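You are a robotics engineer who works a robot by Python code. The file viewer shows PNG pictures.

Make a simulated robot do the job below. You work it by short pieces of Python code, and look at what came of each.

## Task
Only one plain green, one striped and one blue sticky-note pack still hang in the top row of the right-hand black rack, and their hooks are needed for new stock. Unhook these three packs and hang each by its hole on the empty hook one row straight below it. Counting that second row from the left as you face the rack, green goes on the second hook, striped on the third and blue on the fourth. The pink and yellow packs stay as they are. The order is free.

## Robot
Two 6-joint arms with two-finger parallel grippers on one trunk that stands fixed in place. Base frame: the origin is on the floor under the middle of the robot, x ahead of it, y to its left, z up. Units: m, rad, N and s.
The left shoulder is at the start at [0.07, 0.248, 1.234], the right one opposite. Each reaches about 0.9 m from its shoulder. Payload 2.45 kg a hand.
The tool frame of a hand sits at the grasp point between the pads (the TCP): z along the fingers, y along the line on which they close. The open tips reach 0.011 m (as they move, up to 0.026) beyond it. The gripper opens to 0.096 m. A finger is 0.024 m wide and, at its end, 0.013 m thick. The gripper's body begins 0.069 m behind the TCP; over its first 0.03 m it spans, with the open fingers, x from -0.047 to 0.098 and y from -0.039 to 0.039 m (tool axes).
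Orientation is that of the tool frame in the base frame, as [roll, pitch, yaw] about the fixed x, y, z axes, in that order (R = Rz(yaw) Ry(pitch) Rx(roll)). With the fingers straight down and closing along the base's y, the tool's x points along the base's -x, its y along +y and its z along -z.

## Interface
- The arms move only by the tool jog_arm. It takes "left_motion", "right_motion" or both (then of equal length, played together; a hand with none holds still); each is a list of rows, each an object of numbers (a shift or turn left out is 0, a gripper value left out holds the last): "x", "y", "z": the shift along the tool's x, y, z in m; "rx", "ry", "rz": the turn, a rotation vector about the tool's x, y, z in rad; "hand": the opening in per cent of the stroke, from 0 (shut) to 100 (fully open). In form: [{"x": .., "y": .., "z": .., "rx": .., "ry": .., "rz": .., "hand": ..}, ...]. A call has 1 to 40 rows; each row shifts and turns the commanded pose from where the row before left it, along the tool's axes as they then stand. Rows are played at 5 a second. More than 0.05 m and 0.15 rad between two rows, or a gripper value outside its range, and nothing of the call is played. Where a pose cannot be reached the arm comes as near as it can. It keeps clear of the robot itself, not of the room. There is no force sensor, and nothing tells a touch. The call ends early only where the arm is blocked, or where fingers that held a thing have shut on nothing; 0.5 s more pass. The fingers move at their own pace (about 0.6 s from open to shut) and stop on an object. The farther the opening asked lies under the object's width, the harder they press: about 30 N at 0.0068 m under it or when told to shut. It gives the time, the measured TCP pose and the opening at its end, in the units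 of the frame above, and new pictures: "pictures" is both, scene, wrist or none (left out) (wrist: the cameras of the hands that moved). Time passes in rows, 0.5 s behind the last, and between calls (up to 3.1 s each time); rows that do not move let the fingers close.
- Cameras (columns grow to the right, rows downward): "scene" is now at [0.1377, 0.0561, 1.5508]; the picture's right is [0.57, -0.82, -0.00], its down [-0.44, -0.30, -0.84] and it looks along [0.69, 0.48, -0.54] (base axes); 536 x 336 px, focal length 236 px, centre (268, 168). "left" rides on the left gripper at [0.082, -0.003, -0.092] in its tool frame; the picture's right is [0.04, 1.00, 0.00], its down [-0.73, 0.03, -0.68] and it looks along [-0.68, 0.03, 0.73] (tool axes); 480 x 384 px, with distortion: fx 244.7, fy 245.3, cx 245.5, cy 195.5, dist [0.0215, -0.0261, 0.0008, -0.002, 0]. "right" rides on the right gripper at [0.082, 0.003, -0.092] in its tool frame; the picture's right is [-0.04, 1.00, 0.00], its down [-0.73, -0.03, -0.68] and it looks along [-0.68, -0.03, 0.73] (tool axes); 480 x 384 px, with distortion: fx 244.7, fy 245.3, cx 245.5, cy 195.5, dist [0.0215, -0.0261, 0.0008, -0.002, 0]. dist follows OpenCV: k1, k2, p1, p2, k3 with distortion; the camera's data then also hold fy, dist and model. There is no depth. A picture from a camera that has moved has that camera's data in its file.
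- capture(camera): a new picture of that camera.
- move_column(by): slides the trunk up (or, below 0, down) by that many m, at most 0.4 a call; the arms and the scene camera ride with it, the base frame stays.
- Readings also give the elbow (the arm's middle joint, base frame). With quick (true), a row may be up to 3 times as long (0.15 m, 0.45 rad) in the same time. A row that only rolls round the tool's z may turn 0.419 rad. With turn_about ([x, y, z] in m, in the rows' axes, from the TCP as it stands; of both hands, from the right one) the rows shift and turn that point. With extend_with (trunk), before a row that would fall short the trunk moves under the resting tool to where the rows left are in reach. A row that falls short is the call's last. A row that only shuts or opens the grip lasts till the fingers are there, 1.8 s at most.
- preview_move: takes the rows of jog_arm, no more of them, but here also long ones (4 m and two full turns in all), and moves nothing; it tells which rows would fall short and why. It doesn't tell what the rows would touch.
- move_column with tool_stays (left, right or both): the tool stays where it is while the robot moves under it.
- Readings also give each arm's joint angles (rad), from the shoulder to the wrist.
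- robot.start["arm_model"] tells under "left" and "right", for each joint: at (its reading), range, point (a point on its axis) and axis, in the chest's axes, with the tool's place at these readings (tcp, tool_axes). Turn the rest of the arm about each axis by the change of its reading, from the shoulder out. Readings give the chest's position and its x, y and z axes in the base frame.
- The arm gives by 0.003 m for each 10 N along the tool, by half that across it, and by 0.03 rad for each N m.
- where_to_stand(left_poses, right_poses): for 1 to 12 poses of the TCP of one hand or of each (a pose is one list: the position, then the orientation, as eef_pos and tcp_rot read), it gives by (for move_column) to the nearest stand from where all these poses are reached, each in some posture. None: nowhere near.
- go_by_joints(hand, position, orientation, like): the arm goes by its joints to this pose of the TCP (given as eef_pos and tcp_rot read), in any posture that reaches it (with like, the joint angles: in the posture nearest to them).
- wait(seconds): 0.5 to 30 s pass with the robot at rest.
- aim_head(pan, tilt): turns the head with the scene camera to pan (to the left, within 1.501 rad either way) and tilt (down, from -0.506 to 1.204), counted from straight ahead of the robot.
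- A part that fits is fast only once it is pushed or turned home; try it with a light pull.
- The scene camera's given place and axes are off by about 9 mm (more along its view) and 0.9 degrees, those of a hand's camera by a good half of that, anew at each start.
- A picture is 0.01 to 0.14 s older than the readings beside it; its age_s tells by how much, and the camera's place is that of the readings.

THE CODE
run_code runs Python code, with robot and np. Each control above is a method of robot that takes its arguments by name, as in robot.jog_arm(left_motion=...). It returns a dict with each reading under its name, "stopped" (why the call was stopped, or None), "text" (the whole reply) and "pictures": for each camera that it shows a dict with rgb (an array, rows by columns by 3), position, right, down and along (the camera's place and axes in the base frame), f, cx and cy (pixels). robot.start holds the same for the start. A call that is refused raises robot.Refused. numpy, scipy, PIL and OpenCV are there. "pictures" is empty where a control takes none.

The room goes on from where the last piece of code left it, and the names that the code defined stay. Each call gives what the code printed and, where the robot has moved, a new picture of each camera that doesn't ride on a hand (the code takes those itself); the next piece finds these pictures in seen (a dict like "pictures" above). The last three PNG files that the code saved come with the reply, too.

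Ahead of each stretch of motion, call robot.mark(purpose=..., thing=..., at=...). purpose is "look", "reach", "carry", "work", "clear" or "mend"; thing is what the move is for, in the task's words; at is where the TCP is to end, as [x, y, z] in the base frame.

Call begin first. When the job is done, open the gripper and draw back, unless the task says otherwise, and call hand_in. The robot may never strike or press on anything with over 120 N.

Request:
begin()

```text
The code runs in /workdir/runs/start0.
clock: 0.0
left_eef_pos: [0.5642, 0.2473, 1.3533]
left_tcp_rot: [-3.141, -0.002, -3.14]
left_finger_gap: 0.0961
left_joint angles: [2.738, 0.0, 0.0, 1.286, 0.0, -1.449, 0.0]
left_elbow: [0.2463, 0.2466, 1.5683]
right_eef_pos: [0.5343, -0.4177, 1.3235]
right_tcp_rot: [3.139, 0.001, -3.139]
right_finger_gap: 0.096
right_joint angles: [2.796, 0.37, 0.0, 1.374, -0.351, -1.407, -0.073]
right_elbow: [0.2192, -0.3842, 1.5521]
trunk travel left (down, up): [-0.719, 0.121]
chest position: [0.0043, -0.0002, 1.2342]
chest axes: [[1.0, 0.0, -0.0035], [0.0, 1.0, 0.0007], [0.0035, -0.0007, 1.0]]
head pan, tilt: [0.607, 0.564]
at 0 s; pictures: scene
```

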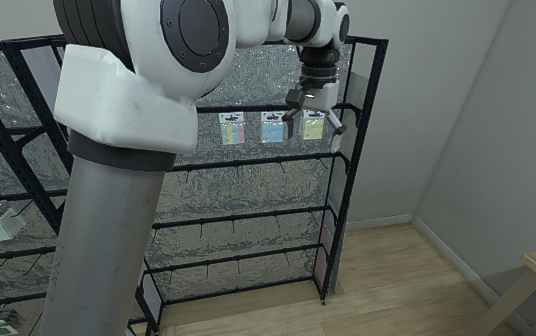

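```python
import json
from PIL import Image
s=robot.start
for k,v in s.items():
    if k not in('pictures',): print(k, v)
for c in ['scene','left','right']:
    r=robot.capture(camera=c)
    p=r['pictures'][c]
    print(c,{k:v for k,v in p.items() if k!='rgb'})
    Image.fromarray(p['rgb']).resize((p['rgb'].shape[1]*2,p['rgb'].shape[0]*2),Image.LANCZOS).save(c+'.png')
```

```text
stopped None
text clock: 0.0
left_eef_pos: [0.5642, 0.2473, 1.3533]
left_tcp_rot: [-3.141, -0.002, -3.14]
left_finger_gap: 0.0961
left_joint angles: [2.738, 0.0, 0.0, 1.286, 0.0, -1.449, 0.0]
left_elbow: [0.2463, 0.2466, 1.5683]
right_eef_pos: [0.5343, -0.4177, 1.3235]
right_tcp_rot: [3.139, 0.001, -3.139]
right_finger_gap: 0.096
right_joint angles: [2.796, 0.37, 0.0, 1.374, -0.351, -1.407, -0.073]
right_elbow: [0.2192, -0.3842, 1.5521]
trunk travel left (down, up): [-0.719, 0.121]
chest position: [0.0043, -0.0002, 1.2342]
chest axes: [[1.0, 0.0, -0.0035], [0.0, 1.0, 0.0007], [0.0035, -0.0007, 1.0]]
head pan, tilt: [0.607, 0.564]
clock 0.0
left_eef_pos [0.5642, 0.2473, 1.3533]
left_tcp_rot [-3.141, -0.002, -3.14]
left_finger_gap 0.0961
left_joint angles [2.738, 0.0, 0.0, 1.286, 0.0, -1.449, 0.0]
left_elbow [0.2463, 0.2466, 1.5683]
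right_eef_pos [0.5343, -0.4177, 1.3235]
right_tcp_rot [3.139, 0.001, -3.139]
right_finger_gap 0.096
right_joint angles [2.796, 0.37, 0.0, 1.374, -0.351, -1.407, -0.073]
right_elbow [0.2192, -0.3842, 1.5521]
trunk travel left (down, up) [-0.719, 0.121]
chest position [0.0043, -0.0002, 1.2342]
chest axes [[1.0, 0.0, -0.0035], [0.0, 1.0, 0.0007], [0.0035, -0.0007, 1.0]]
head pan, tilt [0.607, 0.564]
arm_model {'left': {'at': [2.73895, 0.00017, 0.0, 1.28701, 0.0, -1.4495, 0.0], 'range': [[-1.15192, 2.96706], [-0.40143, 2.56563], [0.0, 0.0], [0.03491, 2.51327], [-2.86234, 2.86234], [-2.00713, 2.00713], [-3.00197, 3.00197]], 'point': [[0.0657, 0.1768, 0.0004], [0.0657, 0.2491, 0.0003], [0.1095, 0.2492, 0.1042], [0.2403, 0.2494, 0.3345], [0.3428, 0.2494, 0.3538], [0.553, 0.2494, 0.3295], [0.5533, 0.2494, 0.2745]], 'axis': [[0.0, -1.0, 0.0007], [-0.9214, 0.0003, 0.3887], [0.0, 0.0, 0.0], [0.0, 1.0, -0.0008], [-0.9934, 0.0001, 0.1151], [0.0, -1.0, 0.0008], [-0.006, 0.0008, 1.0]], 'slides': [False, False, False, False, False, False, False], 'tcp': [0.5542, 0.2493, 0.1229], 'tool_axes': [[-1.0, 0.0, -0.006], [0.0, 1.0, -0.0008], [0.006, -0.0008, -1.0]]}, 'right': {'at': [2.79532, 0.36931, 0.0, 1.37375, -0.35046, -1.40639, -0.07243], 'range': [[-1.15192, 2.96706], [-0.40143, 2.56563], [0.0, 0.0], [0.03491, 2.51327], [-2.86234, 2.86234], [-2.00713, 2.00713], [-3.00197, 3.00197]], 'point': [[0.0657, -0.175, 0.0006], [0.0657, -0.2473, 0.0007], [0.101, -0.288, 0.0997], [0.2126, -0.3828, 0.3204], [0.3146, -0.4008, 0.3335], [0.523, -0.4157, 0.3001], [0.5233, -0.4157, 0.2451]], 'axis': [[0.0, -1.0, 0.0007], [0.9418, -0.0002, -0.3361], [0.0, 0.0, 0.0], [0.1213, 0.9328, 0.3393], [0.985, -0.0708, -0.1576], [-0.0717, -0.9974, -0.0002], [0.0063, -0.0002, -1.0]], 'slides': [False, False, False,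 False, False, False, False], 'tcp': [0.5243, -0.4158, 0.0935], 'tool_axes': [[-1.0, -0.0007, -0.0063], [-0.0007, 1.0, -0.0002], [0.0063, -0.0002, -1.0]]}}
scene {'position': array([0.1377, 0.0561, 1.5508]), 'right': array([ 0.5714, -0.8207, -0.0026]), 'down': array([-0.4411, -0.3044, -0.8442]), 'along': array([ 0.6921,  0.4835, -0.536 ]), 'f': 235.6, 'cx': 268.0, 'cy': 168.0, 'age_s': 0.025}
left {'position': array([0.4828, 0.2448, 1.4462]), 'right': array([-3.980e-02,  9.992e-01,  6.000e-04]), 'down': array([0.734 , 0.0288, 0.6785]), 'along': array([ 0.6779,  0.0275, -0.7347]), 'f': 244.7, 'cx': 245.5, 'cy': 195.5, 'fy': 245.3, 'dist': array([ 0.0215, -0.0261,  0.0008, -0.002 ,  0.    ]), 'model': 'radial', 'age_s': 0.031}
right {'position': array([ 0.4518, -0.4136,  1.4141]), 'right': array([0.0375, 0.9993, 0.0026]), 'down': array([ 0.7352, -0.0295,  0.6772]), 'along': array([ 0.6768, -0.0235, -0.7357]), 'f': 244.7, 'cx': 245.5, 'cy': 195.5, 'fy': 245.3, 'dist': array([ 0.0215, -0.0261,  0.0008, -0.002 ,  0.    ]), 'model': 'radial', 'age_s': 0.023}
at 6 s; pictures: scene.png, left.png, right.png
```

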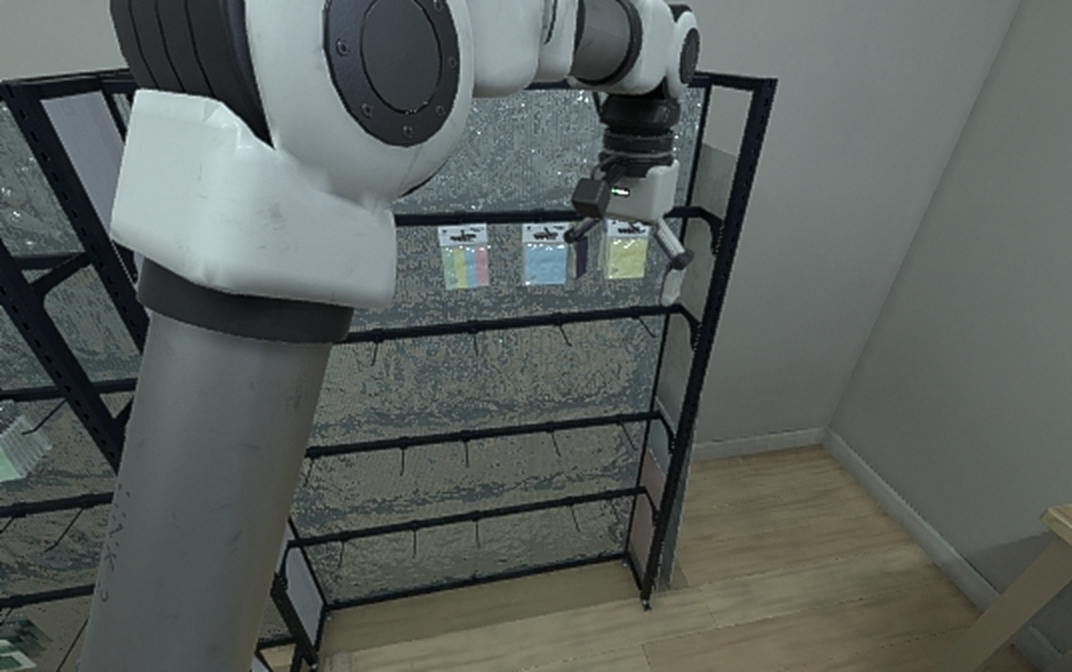

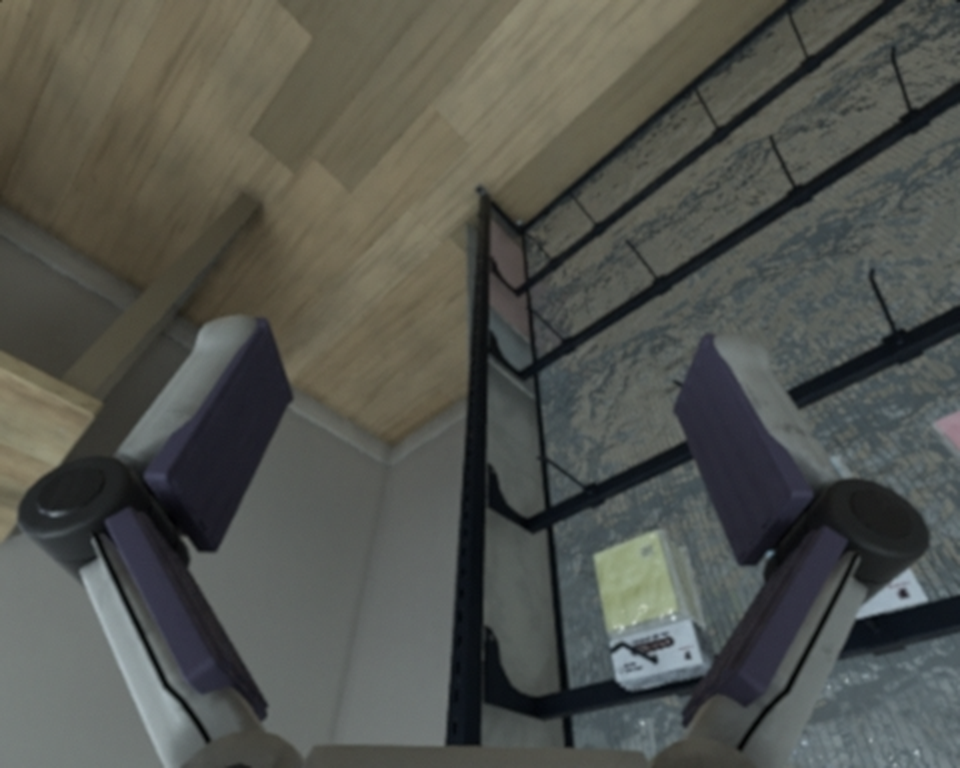

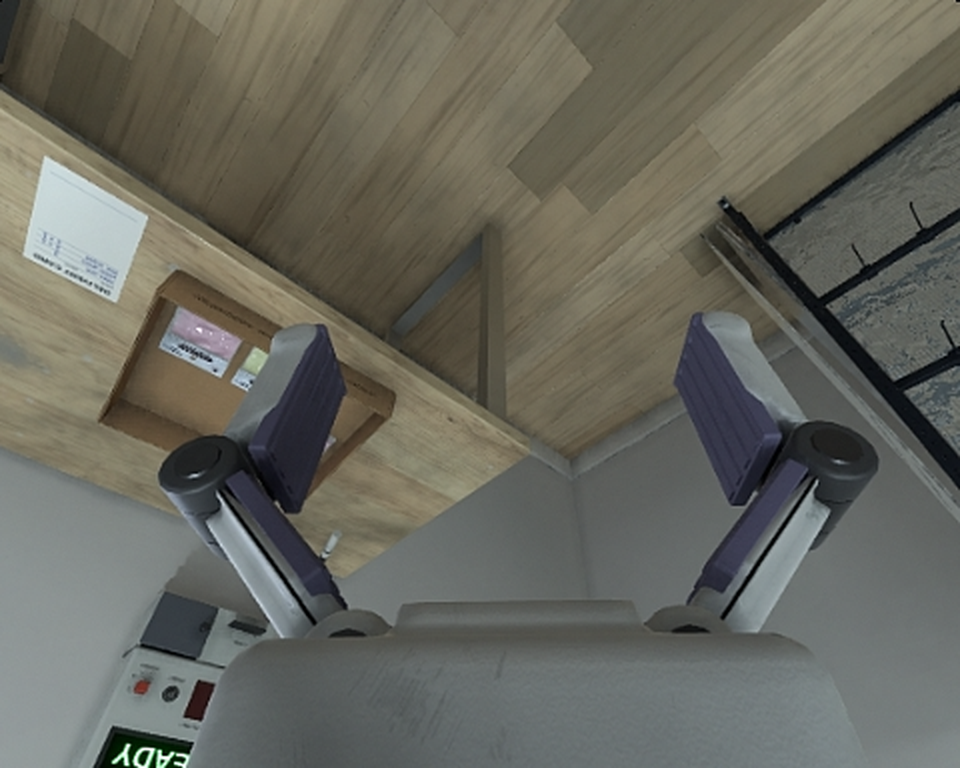

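```python
import cv2
from scipy.spatial.transform import Rotation as Rot
P0={}
for c in ['scene','left','right']:
    P0[c]=robot.capture(camera=c)['pictures'][c]
def crop(p,x0,y0,x1,y1,s,name,grid=True):
    from PIL import ImageDraw
    a=p['rgb'] if isinstance(p,dict) else p
    im=Image.fromarray(np.clip(a,0,255).astype(np.uint8)).crop((x0,y0,x1,y1)).resize(((x1-x0)*s,(y1-y0)*s),Image.BICUBIC)
    if grid:
        d=ImageDraw.Draw(im)
        st=10 if s>=6 else 20
        for x in range((x0//st+1)*st,x1,st):
            X=(x-x0+.5)*s; d.line([(X,0),(X,8)],fill=(255,255,0)); d.text((X+2,8),str(x),fill=(255,255,0))
        for y in range((y0//st+1)*st,y1,st):
            Y=(y-y0+.5)*s; d.line([(0,Y),(8,Y)],fill=(255,255,0)); d.text((10,Y-5),str(y),fill=(255,255,0))
    im.save(name)
def ray(p,u,v):
    if 'dist' in p:
        K=np.array([[p['f'],0,p['cx']],[0,p['fy'],p['cy']],[0,0,1]])
        x,y=cv2.undistortPoints(np.array([[[u,v]]],float),K,np.array(p['dist']))[0,0]
    else:
        x=(u-p['cx'])/p['f'];y=(v-p['cy'])/p['f']
    d=p['right']*x+p['down']*y+p['along']
    return np.array(p['position']),d/np.linalg.norm(d)
def proj(p,X):
    d=np.atleast_2d(X)-p['position']
    c=np.stack([d@p['right'],d@p['down'],d@p['along']],1)
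    if 'dist' in p:
        K=np.array([[p['f'],0,p['cx']],[0,p['fy'],p['cy']],[0,0,1]])
        return cv2.projectPoints(c,np.zeros(3),np.zeros(3),K,np.array(p['dist']))[0][:,0]
    return c[:,:2]/c[:,2:]*p['f']+[p['cx'],p['cy']]
def tri(rs):
    A=np.zeros((3,3));b=np.zeros(3)
    for o,d in rs:
        M=np.eye(3)-np.outer(d,d);A+=M;b+=M@o
    X=np.linalg.solve(A,b)
    return X,[round(float(np.linalg.norm(np.cross(X-o,d))),4) for o,d in rs]
def onz(r,z):
    o,d=r;return o+d*(z-o[2])/d[2]
np.set_printoptions(precision=4,suppress=True)
crop(P0['scene'],160,90,380,200,6,'a.png')
crop(P0['scene'],130,190,380,336,5,'b.png')
crop(P0['left'],220,80,480,384,4,'c.png')
for u,v in [(323,303.5),(157,334),(314,280),(412,221),(345,230)]:
    print(u,v,onz(ray(P0['scene'],u,v),0))
print(onz(ray(P0['left'],240,94),0),onz(ray(P0['right'],361,100),0))
```

```text
323 303.5 [1.0053 0.2334 0.    ]
157 334 [0.2916 0.9563 0.    ]
314 280 [1.1199 0.3514 0.    ]
412 221 [ 2.146  -0.1285  0.    ]
345 230 [1.6962 0.3323 0.    ]
[1.0182 0.2356 0.    ] [1.031  0.2376 0.    ]
at 6 s; pictures: a.png, b.png, c.png
```

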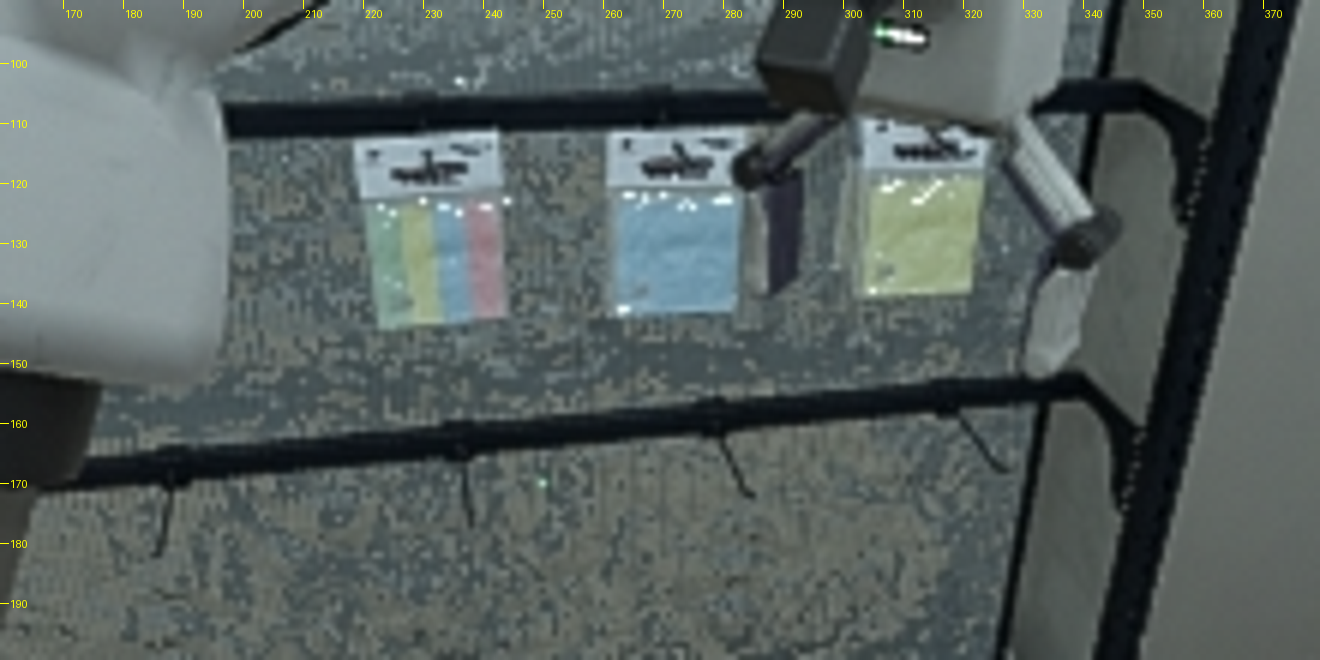

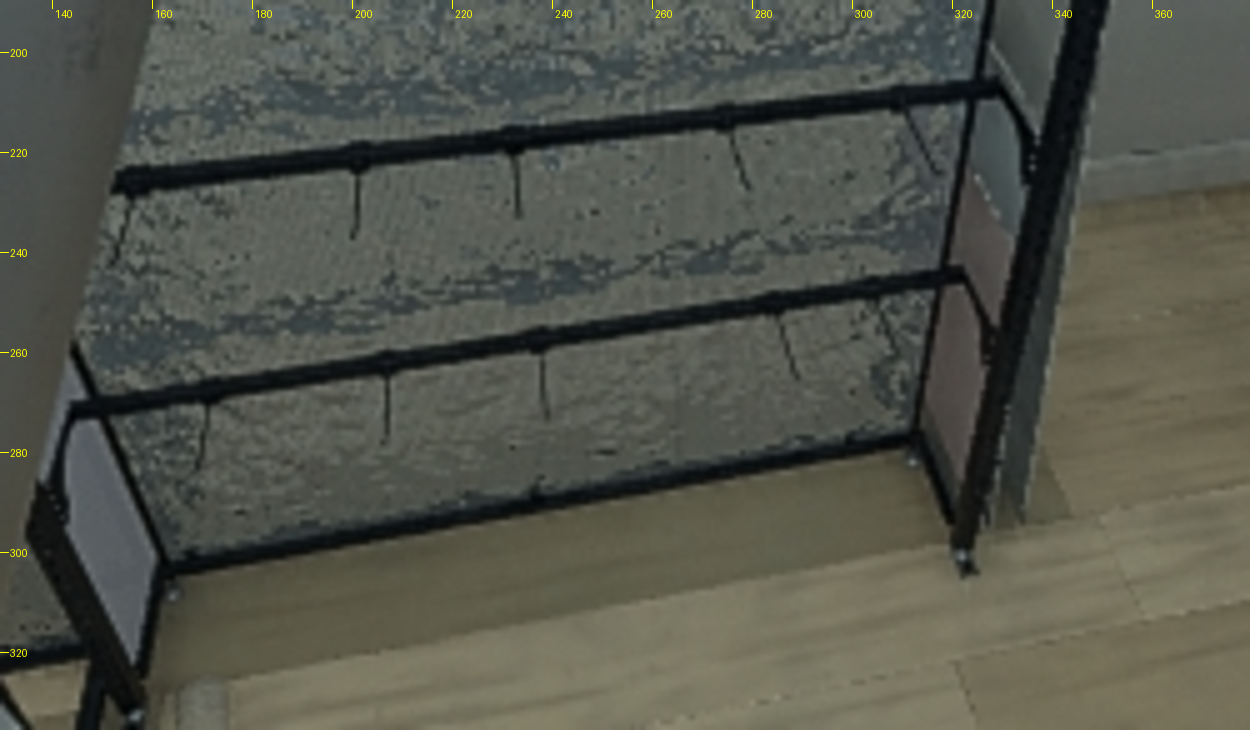

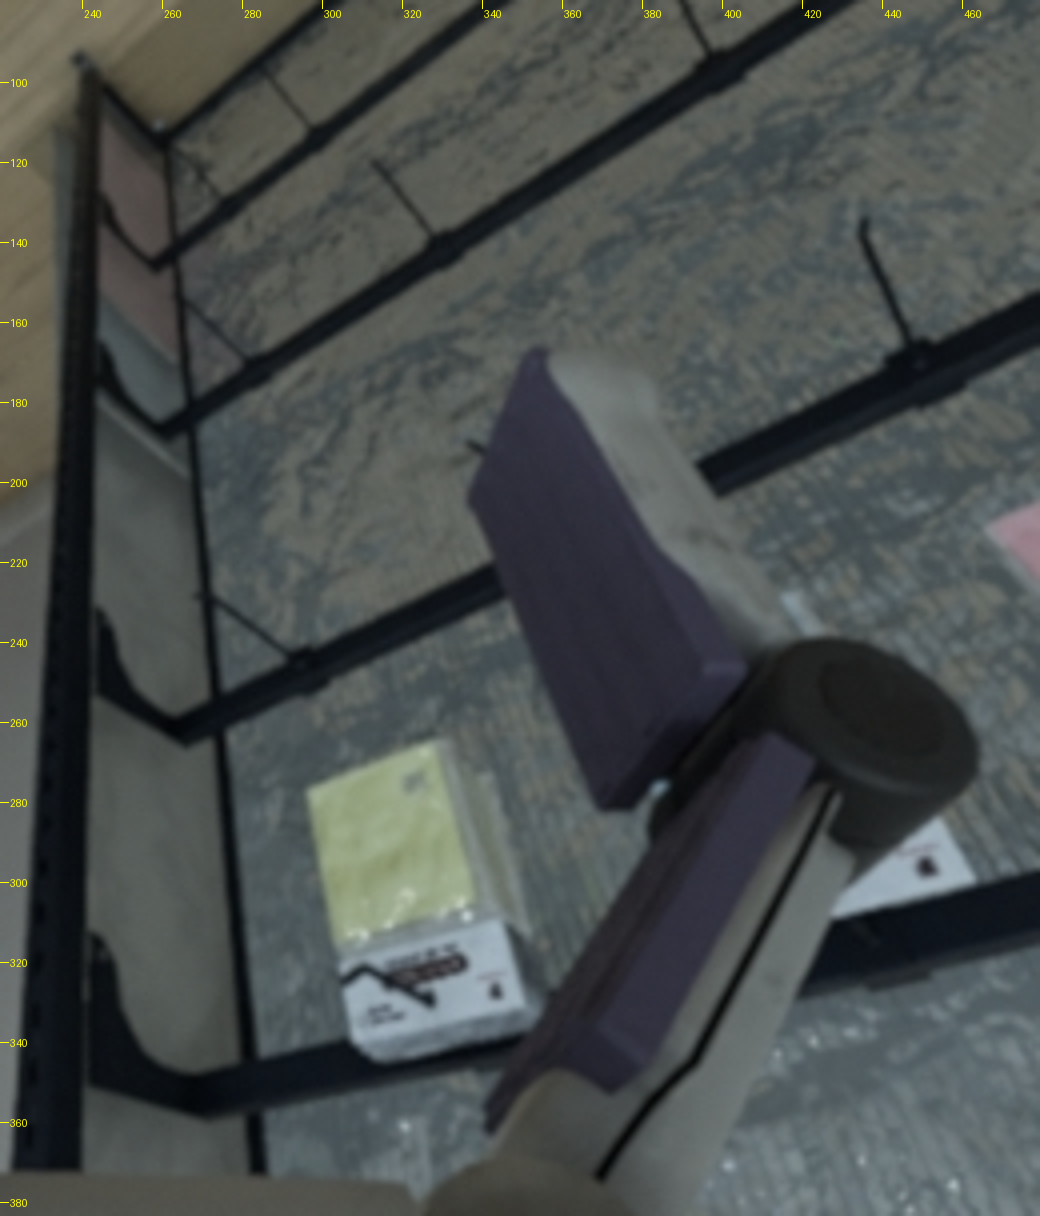

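```python
S,L=P0['scene'],P0['left']
for n_,a,b in [('h5base',(318.5,158),(294,244.5)),('h5tip',(327,167.5),(268.5,228)),('h3base',(236.8,165),(446.5,167)),('h3tip',(238,177),(435.5,134)),('h4tip',(284.5,172),(336.5,190)),('yBL',(303,138.7),(329,265)),('yBR',(321.5,138),(296.5,277)),('rail1R',(349,105),(270,353)),('rail2R',(339,153.5),(265,262)),('rail3R',(329,207),(261,187)),('rail4R',(321.5,244),(258,146)),('sBR',(243.8,142),(466,212))]:
    X,e=tri([ray(S,*a),ray(L,*b)]); print(n_,X,e, 'd',X[:2]@[.7071,.7071],'s',X[:2]@[-.7071,.7071])
```

```text
h5base [1.1583 0.4422 0.9437] [0.0074, 0.0074] d 1.1317265250419173 s -0.5063882168270748
h5tip [0.9911 0.3335 1.0126] [0.0086, 0.0086] d 0.9366571426957763 s -0.46501247632273496
h3base [0.7714 0.6722 1.0217] [0.0103, 0.0103] d 1.020761232227475 s -0.07012832525526745
h3tip [0.694  0.5981 1.0307] [0.0102, 0.0102] d 0.9136212252903942 s -0.06782527146621566
h4tip [0.8788 0.4876 0.9875] [0.001, 0.001] d 0.966210616752475 s -0.2765881720242672
yBL [1.1408 0.5332 1.0334] [0.0045, 0.0045] d 1.1837283420425206 s -0.4296362228004477
yBR [1.095  0.4154 1.0935] [0.0107, 0.0107] d 1.0680666831312695 s -0.4805391407760007
rail1R [1.0406 0.3127 1.2855] [0.0137, 0.0137] d 0.9569615479574607 s -0.514670918735129
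rail2R [1.1482 0.3382 1.0136] [0.012, 0.012] d 1.051017261218505 s -0.572704218748115
rail3R [1.1466 0.3412 0.6661] [0.0057, 0.0057] d 1.0519669079464982 s -0.5694892127179775
rail4R [1.1199 0.3379 0.3872] [0.006, 0.006] d 1.0307963389382606 s -0.5529385659942863
sBR [0.7627 0.6153 1.1563] [0.0137, 0.0137] d 0.9743536076146236 s -0.10422763268413637
at 6 s; pictures: none, as the robot has not moved
```

```python
from scipy.optimize import least_squares
AM=robot.start['arm_model']['left']
at=np.array(AM['at']);rng=np.array(AM['range']);pts=np.array(AM['point']);axs=np.array(AM['axis'])
def fk(q,chest=None,allp=False):
    R=np.eye(3);t=np.zeros(3);ps=[]
    for i in range(7):
        ps.append(R@pts[i]+t)
        if np.linalg.norm(axs[i])<.5: continue
        Ri=Rot.from_rotvec(axs[i]/np.linalg.norm(axs[i])*(q[i]-at[i])).as_matrix()
        t=R@(pts[i]-Ri@pts[i])+t; R=R@Ri
    p=R@np.array(AM['tcp'])+t; Rt=R@np.array(AM['tool_axes']).T
    cp=np.array([0.0043,-0.0002,1.2342 if chest is None else chest]);CA=np.array(robot.start['chest axes']).T
    if allp: return [cp+CA@x for x in ps]
    return cp+CA@p,CA@Rt
print(fk(robot.start['left_joint angles']))
idx=[0,1,3,4,5,6]
def ik(p,R,q0,chest=None):
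    def f(x):
        q=np.zeros(7);q[idx]=x
        a,b=fk(q,chest)
        return np.r_[a-p,0.3*Rot.from_matrix(b@R.T).as_rotvec()]
    r=least_squares(f,np.clip(np.array(q0)[idx],rng[idx,0]+1e-4,rng[idx,1]-1e-4),bounds=(rng[idx,0],rng[idx,1]))
    q=np.zeros(7);q[idx]=r.x
    return q,np.linalg.norm(r.fun)
def iks(p,R,chest=None):
    out=[];g=np.random.default_rng(0)
    for k in range(14):
        q,e=ik(p,R,g.uniform(rng[:,0],rng[:,1]),chest)
        if e<1e-3 and not any(np.abs(q-o).max()<.05 for o in out): out.append(q)
    return out
yaw=np.radians(45)
N=np.array([np.cos(yaw),np.sin(yaw),0]);T=np.array([-np.sin(yaw),np.cos(yaw),0]);Z=np.array([0,0,1.])
def W(d,s,z): return d*N+s*T+z*Z
def dsz(X): X=np.array(X);return np.stack([X@N,X@T,X@Z],-1)
Rup=np.stack([Z,np.cross(N,Z),N],1); Rdn=np.stack([-Z,np.cross(N,-Z),N],1)
def ond(r,d):
    o,v=r;return o+v*(d-o@N)/(v@N)
for n_,uv in [('sTL',(218.5,113)),('sTR',(242.7,111)),('sBL',(222.3,144.3)),('sBR',(244,142.3)),('bTL',(260.5,111.5)),('bTR',(283.5,111)),('bBL',(261,142)),('bBR',(282.5,141.3))]:
    print(n_,dsz(ond(ray(S,*uv),0.95)))
for n_,uv,d in [('h2',(188,169),1.0),('h3',(236.8,165),1.0),('h4',(279,161),1.0),('h5',(318.5,158),1.0),('h2t',(185.5,182),.89),('h3t',(238,177),.89),('h4t',(284.5,172),.89),('h5t',(327,167.5),.89)]:
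    print(n_,dsz(ond(ray(S,*uv),d)))
for nm,R in [('up',Rup),('dn',Rdn)]:
    for s_ in (-0.25,0.13):
        for d,z in ((0.75,1.28),(0.95,1.23),(0.85,0.97),(0.96,0.97)):
            print(nm,s_,d,z,[np.round(q,2) for q in iks(W(d,s_,z),R)])
```

```text
(array([0.5594, 0.249 , 1.3552]), array([[-1.    ,  0.0001,  0.0031],
       [ 0.0001,  1.    ,  0.0001],
       [-0.0031,  0.0001, -1.    ]]))
sTL [ 0.95   -0.0276  1.2733]
sTR [ 0.95   -0.1119  1.2752]
sBL [ 0.95   -0.0279  1.152 ]
sBR [ 0.95   -0.1095  1.153 ]
bTL [ 0.95   -0.1753  1.2694]
bTR [ 0.95   -0.2599  1.2659]
bBL [ 0.95   -0.1748  1.1485]
bBR [ 0.95   -0.26    1.1439]
h2 [1.     0.124  1.0278]
h3 [ 1.     -0.0761  1.0249]
h4 [ 1.     -0.2597  1.025 ]
h5 [ 1.     -0.4412  1.0212]
h2t [0.89   0.1196 1.0394]
h3t [ 0.89   -0.0744  1.0378]
h4t [ 0.89   -0.2574  1.039 ]
h5t [ 0.89   -0.4343  1.0399]
up -0.25 0.75 1.28 [array([ 2.43, -0.12,  0.  ,  1.73, -2.11, -1.08, -0.53]), array([ 2.43, -0.12,  0.  ,  1.73,  1.03,  1.08,  2.61])]
up -0.25 0.95 1.23 [array([ 2.  ,  0.17,  0.  ,  0.95, -2.22, -0.82, -0.82]), array([2.  , 0.17, 0.  , 0.95, 0.92, 0.82, 2.32])]
up -0.25 0.85 0.97 [array([ 1.62,  0.05,  0.  ,  1.08, -2.33, -1.18, -0.38]), array([1.62, 0.05, 0.  , 1.08, 0.81, 1.18, 2.76])]
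up -0.25 0.96 0.97 []
up 0.13 0.75 1.28 []
up 0.13 0.95 1.23 [array([ 2.79,  1.26,  0.  ,  1.63, -0.01,  0.9 ,  2.04])]
up 0.13 0.85 0.97 [array([ 1.89,  0.99,  0.  ,  1.73, -0.18,  1.51,  2.88]), array([ 2.92,  2.15,  0.  ,  1.73,  2.44, -0.93, -1.41]), array([ 2.92,  2.15,  0.  ,  1.73, -0.7 ,  0.93,  1.73])]
up 0.13 0.96 0.97 []
dn -0.25 0.75 1.28 [array([ 2.43, -0.12,  0.  ,  1.73,  1.03,  1.08, -0.53])]
dn -0.25 0.95 1.23 [array([ 2.  ,  0.17,  0.  ,  0.95,  0.92,  0.82, -0.82]), array([ 2.  ,  0.17,  0.  ,  0.95, -2.22, -0.82,  2.32])]
dn -0.25 0.85 0.97 [array([ 1.62,  0.05,  0.  ,  1.08,  0.81,  1.18, -0.38])]
dn -0.25 0.96 0.97 []
dn 0.13 0.75 1.28 []
dn 0.13 0.95 1.23 [array([ 2.79,  1.26,  0.  ,  1.63, -0.01,  0.9 , -1.1 ])]
dn 0.13 0.85 0.97 [array([ 1.89,  0.99,  0.  ,  1.73, -0.18,  1.51, -0.26]), array([ 2.92,  2.15,  0.  ,  1.73, -0.7 ,  0.93, -1.41]), array([ 2.92,  2.15,  0.  ,  1.73,  2.44, -0.93,  1.73])]
dn 0.13 0.96 0.97 [array([ 1.73,  0.86,  0.  ,  1.27, -0.07,  1.16, -0.09])]
at 6 s; pictures: none, as the robot has not moved
```

```python
qg=np.array([2.3,0.1,0,1.5,0.9,1.1,-0.5])
for ch in (1.2342,1.16,1.10,1.0):
    print('chest',ch)
    for s_ in (-0.25,-0.07,0.14):
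        row=[]
        for d,z in ((0.80,1.19),(0.97,1.19),(0.82,0.95),(0.95,0.95)):
            q,e=ik(W(d,s_,z),Rdn,qg,ch); row.append(str(np.round(q[idx],2))+('' if e<1e-3 else ' X'))
        print(s_,' '.join(row))
q0=np.array(robot.start['left_joint angles']);q1,e=ik(W(0.76,-0.217,1.18),Rdn,qg);print(q1,e)
for t in np.linspace(0,1,9):
    p,R=fk(q0+(q1-q0)*t);print(dsz(p),dsz(R[:,2]))
print('table corner',tri([ray(S,521,257),ray(P0['right'],265,226)]))
```

```text
chest 1.2342
-0.25 [ 2.19 -0.02  1.59  0.9   1.16 -0.46] [ 1.87  0.19  0.79  0.93  0.79 -0.83] [ 1.6   0.02  1.15  0.82  1.25 -0.33] [ 1.23  0.15  0.18  1.02  0.77 -0.8 ] X
-0.07 [ 2.4   0.47  2.03  0.43  1.43 -0.44] [ 2.17  0.54  1.36  0.38  0.97 -0.53] [ 1.72  0.35  1.62  0.44  1.51 -0.08] [ 1.58  0.42  1.08  0.41  1.1  -0.2 ]
0.14 [ 2.96  1.57  2.13 -0.13  1.46 -1.42] X [ 2.6   1.2   1.53 -0.1   0.88 -0.86] [ 1.82  0.99  1.79 -0.19  1.61 -0.22] [ 1.67  0.86  1.27 -0.07  1.2  -0.05]
chest 1.16
-0.25 [ 2.33 -0.02  1.59  0.95  1.07 -0.58] [ 1.98  0.19  0.8   1.02  0.74 -0.97] [ 1.8   0.02  1.33  0.82  1.24 -0.34] [ 1.53  0.15  0.61  0.88  0.87 -0.65]
-0.07 [ 2.59  0.47  2.03  0.49  1.32 -0.58] [ 2.31  0.54  1.37  0.45  0.89 -0.68] [ 1.93  0.41  1.78  0.4   1.51 -0.18] [ 1.8   0.47  1.26  0.36  1.12 -0.27]
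0.14 [ 2.97  1.31  2.13  0.07  1.48 -1.28] X [ 2.81  1.21  1.54  0.05  0.8  -1.12] [ 2.28  1.35  1.95 -0.38  1.44 -0.7 ] [ 1.98  1.    1.44 -0.18  1.15 -0.28]
chest 1.1
-0.25 [ 2.43 -0.01  1.56  1.02  1.   -0.7 ] [ 2.05  0.18  0.75  1.14  0.69 -1.14] [ 1.94  0.02  1.43  0.84  1.22 -0.37] [ 1.7   0.16  0.8   0.85  0.89 -0.65]
-0.07 [ 2.72  0.46  2.    0.57  1.22 -0.7 ] [ 2.41  0.53  1.33  0.54  0.81 -0.81] [ 2.1   0.45  1.87  0.38  1.49 -0.27] [ 1.96  0.5   1.36  0.35  1.11 -0.35]
0.14 [ 2.97  1.11  2.07  0.22  1.44 -1.18] X [ 2.91  1.15  1.51  0.2   0.75 -1.26] [ 2.62  1.57  2.   -0.37  1.34 -1.08] X [ 2.25  1.12  1.53 -0.21  1.08 -0.51]
chest 1.0
-0.25 [ 2.56 -0.01  1.44  1.18  0.88 -0.97] [ 2.06  0.17  0.45  1.54  0.63 -1.63] [ 2.16  0.02  1.52  0.87  1.14 -0.48] [ 1.92  0.17  0.93  0.88  0.86 -0.75]
-0.07 [ 2.88  0.4   1.88  0.74  1.03 -0.92] [ 2.52  0.48  1.2   0.78  0.66 -1.09] [ 2.37  0.49  1.96  0.41  1.39 -0.45] [ 2.2   0.54  1.45  0.37  1.03 -0.52]
0.14 [ 2.97  0.84  1.88  0.46  1.27 -1.15] X [ 2.96  0.99  1.38  0.49  0.63 -1.44] [ 2.95  1.57  2.06 -0.14  1.38 -1.4 ] X [ 2.69  1.29  1.62 -0.12  0.93 -0.98]
[ 2.2514 -0.0331  0.      1.8009  0.8686  1.2521 -0.3243] 6.430975660824936e-13
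[ 0.5716 -0.2195  1.3552] [ 0.0022 -0.0021 -1.    ]
[ 0.5992 -0.2774  1.3106] [ 0.0856 -0.2184 -0.9721]
[ 0.6283 -0.3241  1.2756] [ 0.1941 -0.4004 -0.8956]
[ 0.6605 -0.3544  1.248 ] [ 0.3365 -0.5221 -0.7837]
[ 0.695  -0.3644  1.2256] [ 0.5075 -0.5646 -0.651 ]
[ 0.7278 -0.3525  1.2068] [ 0.6876 -0.5194 -0.5074]
[ 0.7532 -0.3203  1.1917] [ 0.8483 -0.393  -0.3551]
[ 0.7654 -0.2724  1.1821] [ 0.9599 -0.2075 -0.1886]
[ 0.76  -0.217  1.18 ] [ 1. -0.  0.]
table corner (array([ 1.101 , -0.3709,  0.8452]), [0.0159, 0.0159])
at 6 s; pictures: none, as the robot has not moved
```

```python
def rpy(R): return Rot.from_matrix(R).as_euler('xyz').tolist()
def Rm(e): return Rot.from_euler('xyz',e).as_matrix()
LOG=[]
def snap(tag,r):
    c=robot.capture(camera='left')
    p=c['pictures']['left']
    src=c if 'left_eef_pos' in c else r
    p['tcp']=np.array(src['left_eef_pos']);p['R']=Rm(src['left_tcp_rot']);p['tag']=tag;p['gap']=src['left_finger_gap']
    LOG.append(p);return p
def show(p,name='l.png',s=2):
    Image.fromarray(p['rgb']).resize((p['rgb'].shape[1]*s,p['rgb'].shape[0]*s),Image.BICUBIC).save(name)
L['tcp']=np.array(robot.start['left_eef_pos']);L['R']=Rm(robot.start['left_tcp_rot']);L['tag']='start';LOG.append(L)
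tgt=W(0.76,-0.217,1.18)
robot.mark(purpose='reach',thing='blue sticky-note pack',at=W(0.955,-0.217,1.18).tolist())
r=robot.go_by_joints(hand='left',position=tgt.tolist(),orientation=rpy(Rdn),like=q1.tolist())
print(r['text'])
p1=snap('pre_blue',r);show(p1)
```

```text
solution.py:74: UserWarning: Gimbal lock detected. Setting third angle to zero since it is not possible to uniquely determine all angles.
clock: 10.7
left_eef_pos: [0.6906, 0.3837, 1.1794]
left_tcp_rot: [2.481, 1.57, -3.022]
left_finger_gap: 0.0961
left_joint angles: [2.264, -0.028, 0.0, 1.822, 0.857, 1.258, -0.314]
left_elbow: [0.3805, 0.2375, 1.4517]
right_eef_pos: [0.5343, -0.4177, 1.3237]
right_tcp_rot: [3.139, -0.001, -3.139]
right_finger_gap: 0.096
right_joint angles: [2.796, 0.37, 0.0, 1.374, -0.351, -1.408, -0.073]
right_elbow: [0.2161, -0.3831, 1.5537]
trunk travel left (down, up): [-0.719, 0.121]
chest position: [0.0043, -0.0006, 1.2343]
chest axes: [[1.0, 0.0, -0.0039], [0.0, 1.0, 0.0007], [0.0039, -0.0007, 1.0]]
head pan, tilt: [0.607, 0.564]
at 11 s; pictures: scene, l.png
```

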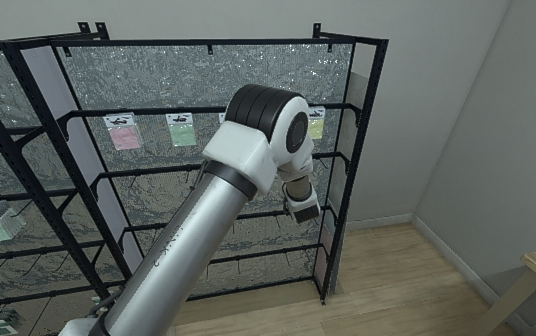

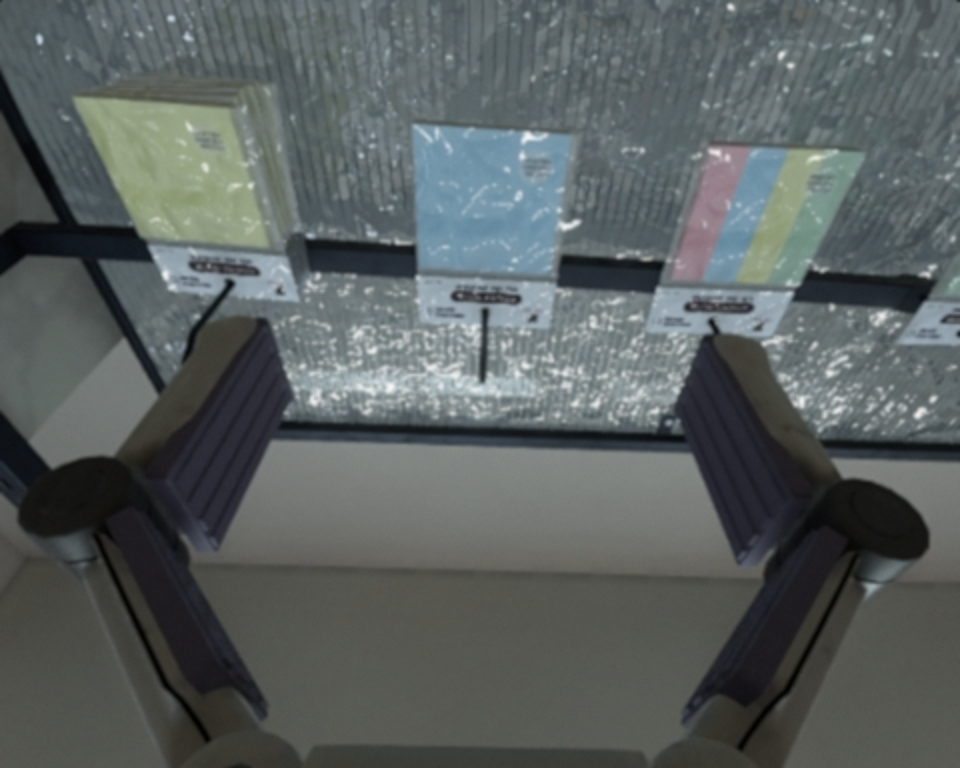

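```python
import warnings;warnings.filterwarnings('ignore')
S1=seen['scene']
crop(p1,190,50,310,200,8,'a.png')
crop(p1,310,60,480,190,7,'b.png')
crop(S1,90,95,230,205,8,'c.png')
print({k:v for k,v in p1.items() if k!='rgb'})
print(p1['R'].T@(p1['position']-p1['tcp']), p1['R'].T@np.stack([p1['right'],p1['down'],p1['along']],1))
print(L['R'].T@(L['position']-L['tcp']), L['R'].T@np.stack([L['right'],L['down'],L['along']],1))
```

```text
{'position': array([0.6281, 0.3175, 1.098 ]), 'right': array([-0.7027,  0.7106, -0.0382]), 'down': array([-0.5014, -0.4564,  0.735 ]), 'along': array([0.5048, 0.5356, 0.677 ]), 'f': 244.7, 'cx': 245.5, 'cy': 195.5, 'fy': 245.3, 'dist': array([ 0.0215, -0.0261,  0.0008, -0.002 ,  0.    ]), 'model': 'radial', 'age_s': 0.028, 'tcp': array([0.6906, 0.3837, 1.1794]), 'R': array([[-0.0008, -0.7034,  0.7108],
       [-0.0001,  0.7108,  0.7034],
       [-1.    ,  0.0005, -0.0006]]), 'tag': 'pre_blue', 'gap': 0.0961}
[ 0.0815 -0.0031 -0.0909] [[ 0.0387 -0.7346 -0.6774]
 [ 0.9994  0.0286  0.0259]
 [ 0.0004 -0.6779  0.7351]]
[ 0.0816 -0.0024 -0.0927] [[ 0.0382 -0.7327 -0.6794]
 [ 0.9993  0.0272  0.0269]
 [-0.0011 -0.68    0.7332]]
at 11 s; pictures: a.png, b.png, c.png
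```

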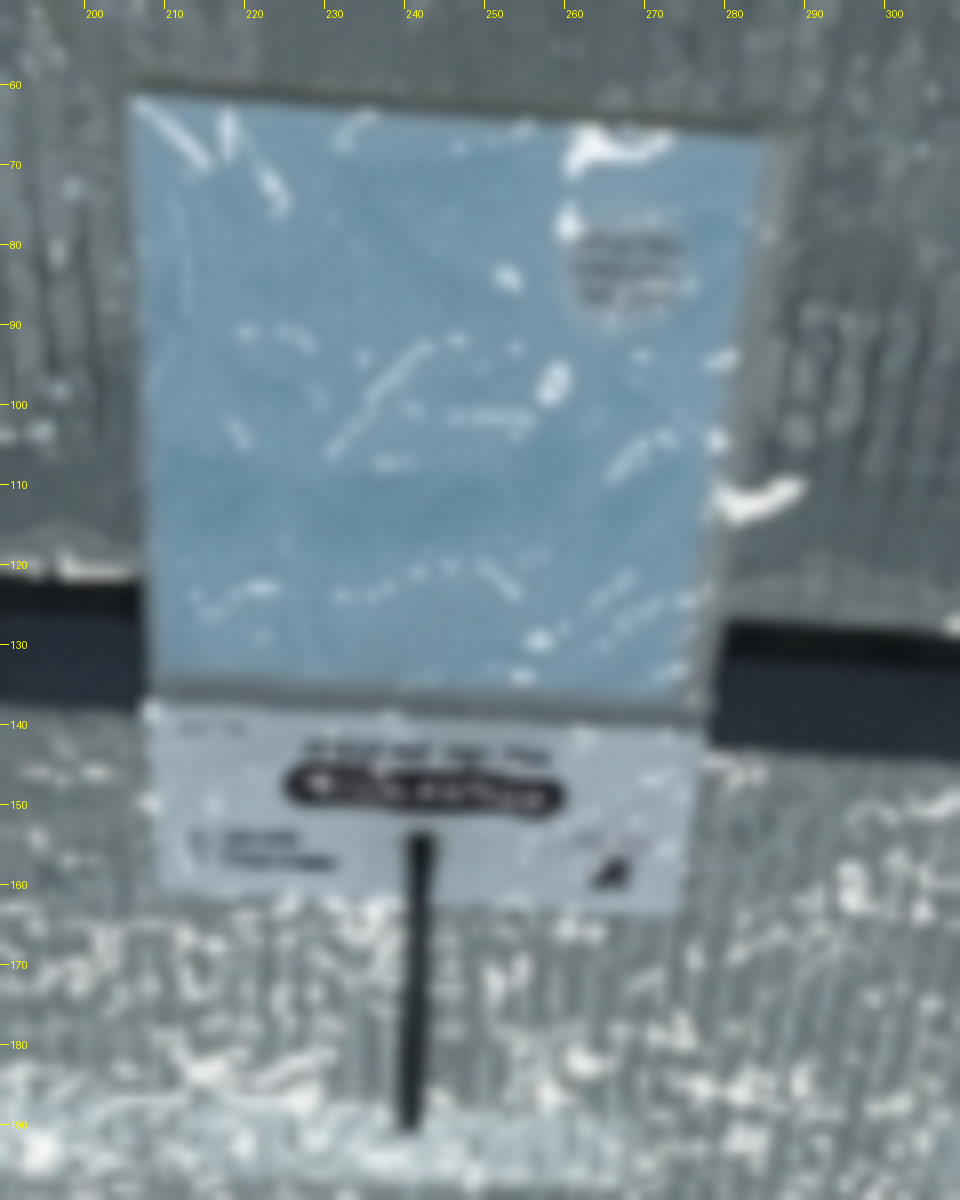

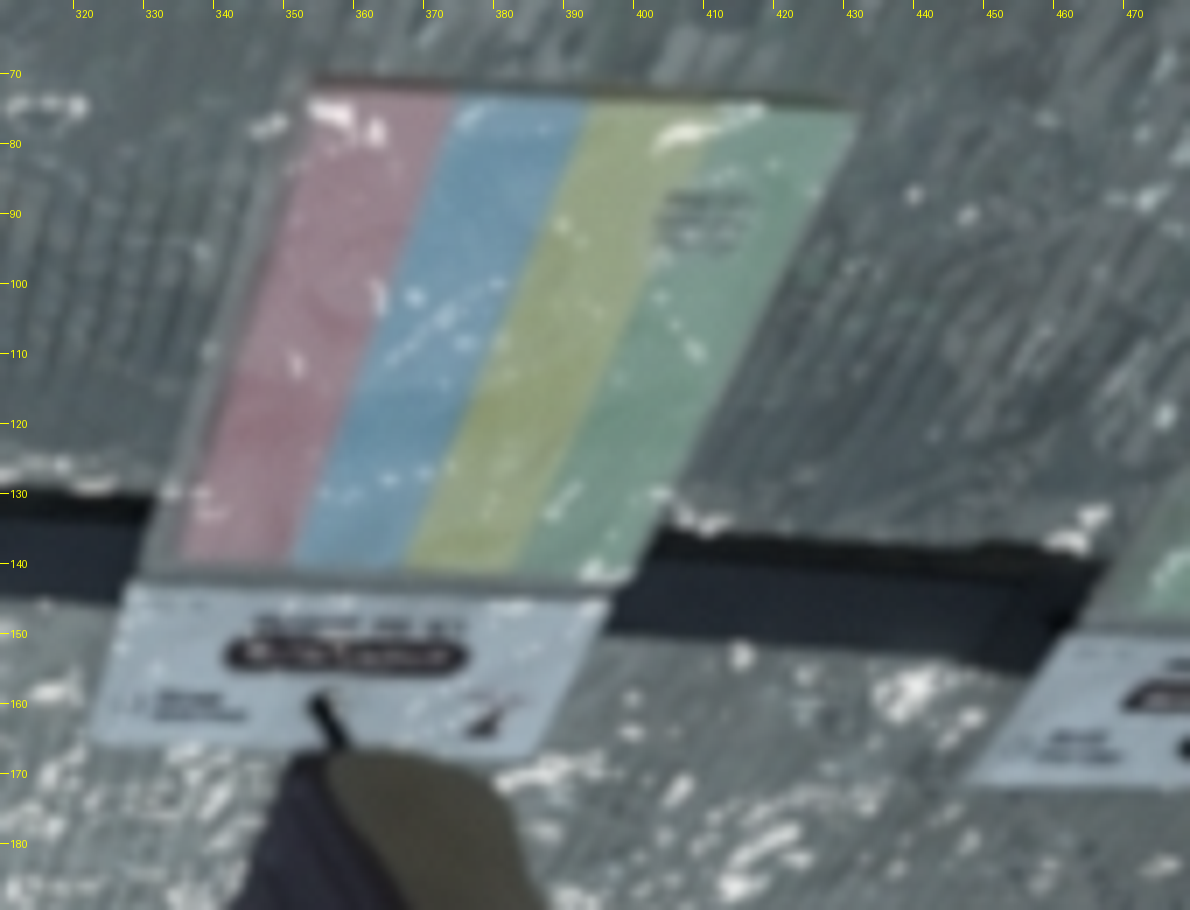

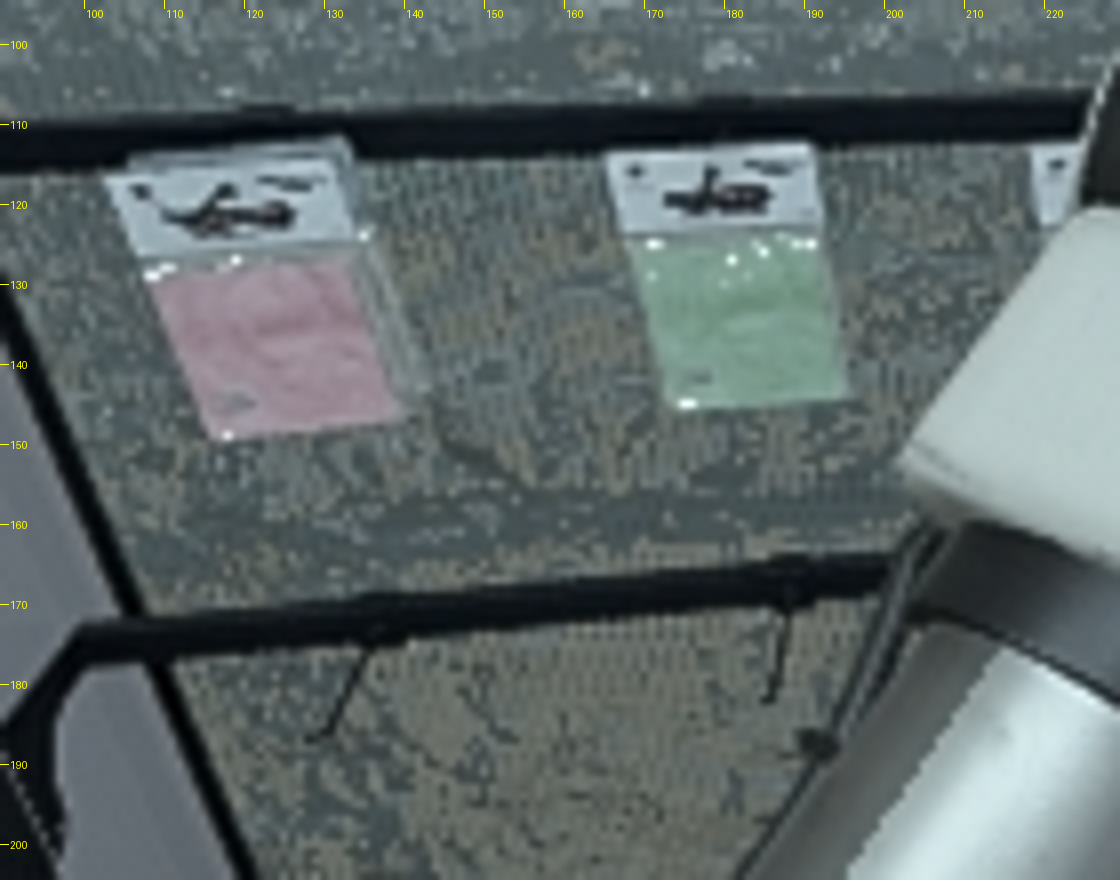

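```python
crop(p1,20,25,170,200,7,'a.png')
crop(L,280,250,480,350,7,'b.png')
def gam(p,g=0.6): return (255*(p['rgb']/255.)**g)
crop(gam(p1),50,140,160,290,6,'c1.png');crop(gam(p1),320,140,430,290,6,'c2.png')
def hcat(names,out):
    ims=[Image.open(n) for n in names];o=Image.new('RGB',(sum(i.width for i in ims),max(i.height for i in ims)));x=0
    for i in ims:o.paste(i,(x,0));x+=i.width
    import os
    for n in names: os.remove(n)
    o.save(out)
hcat(['c1.png','c2.png'],'c.png')
```

```text
at 11 s; pictures: a.png, b.png, c.png
```

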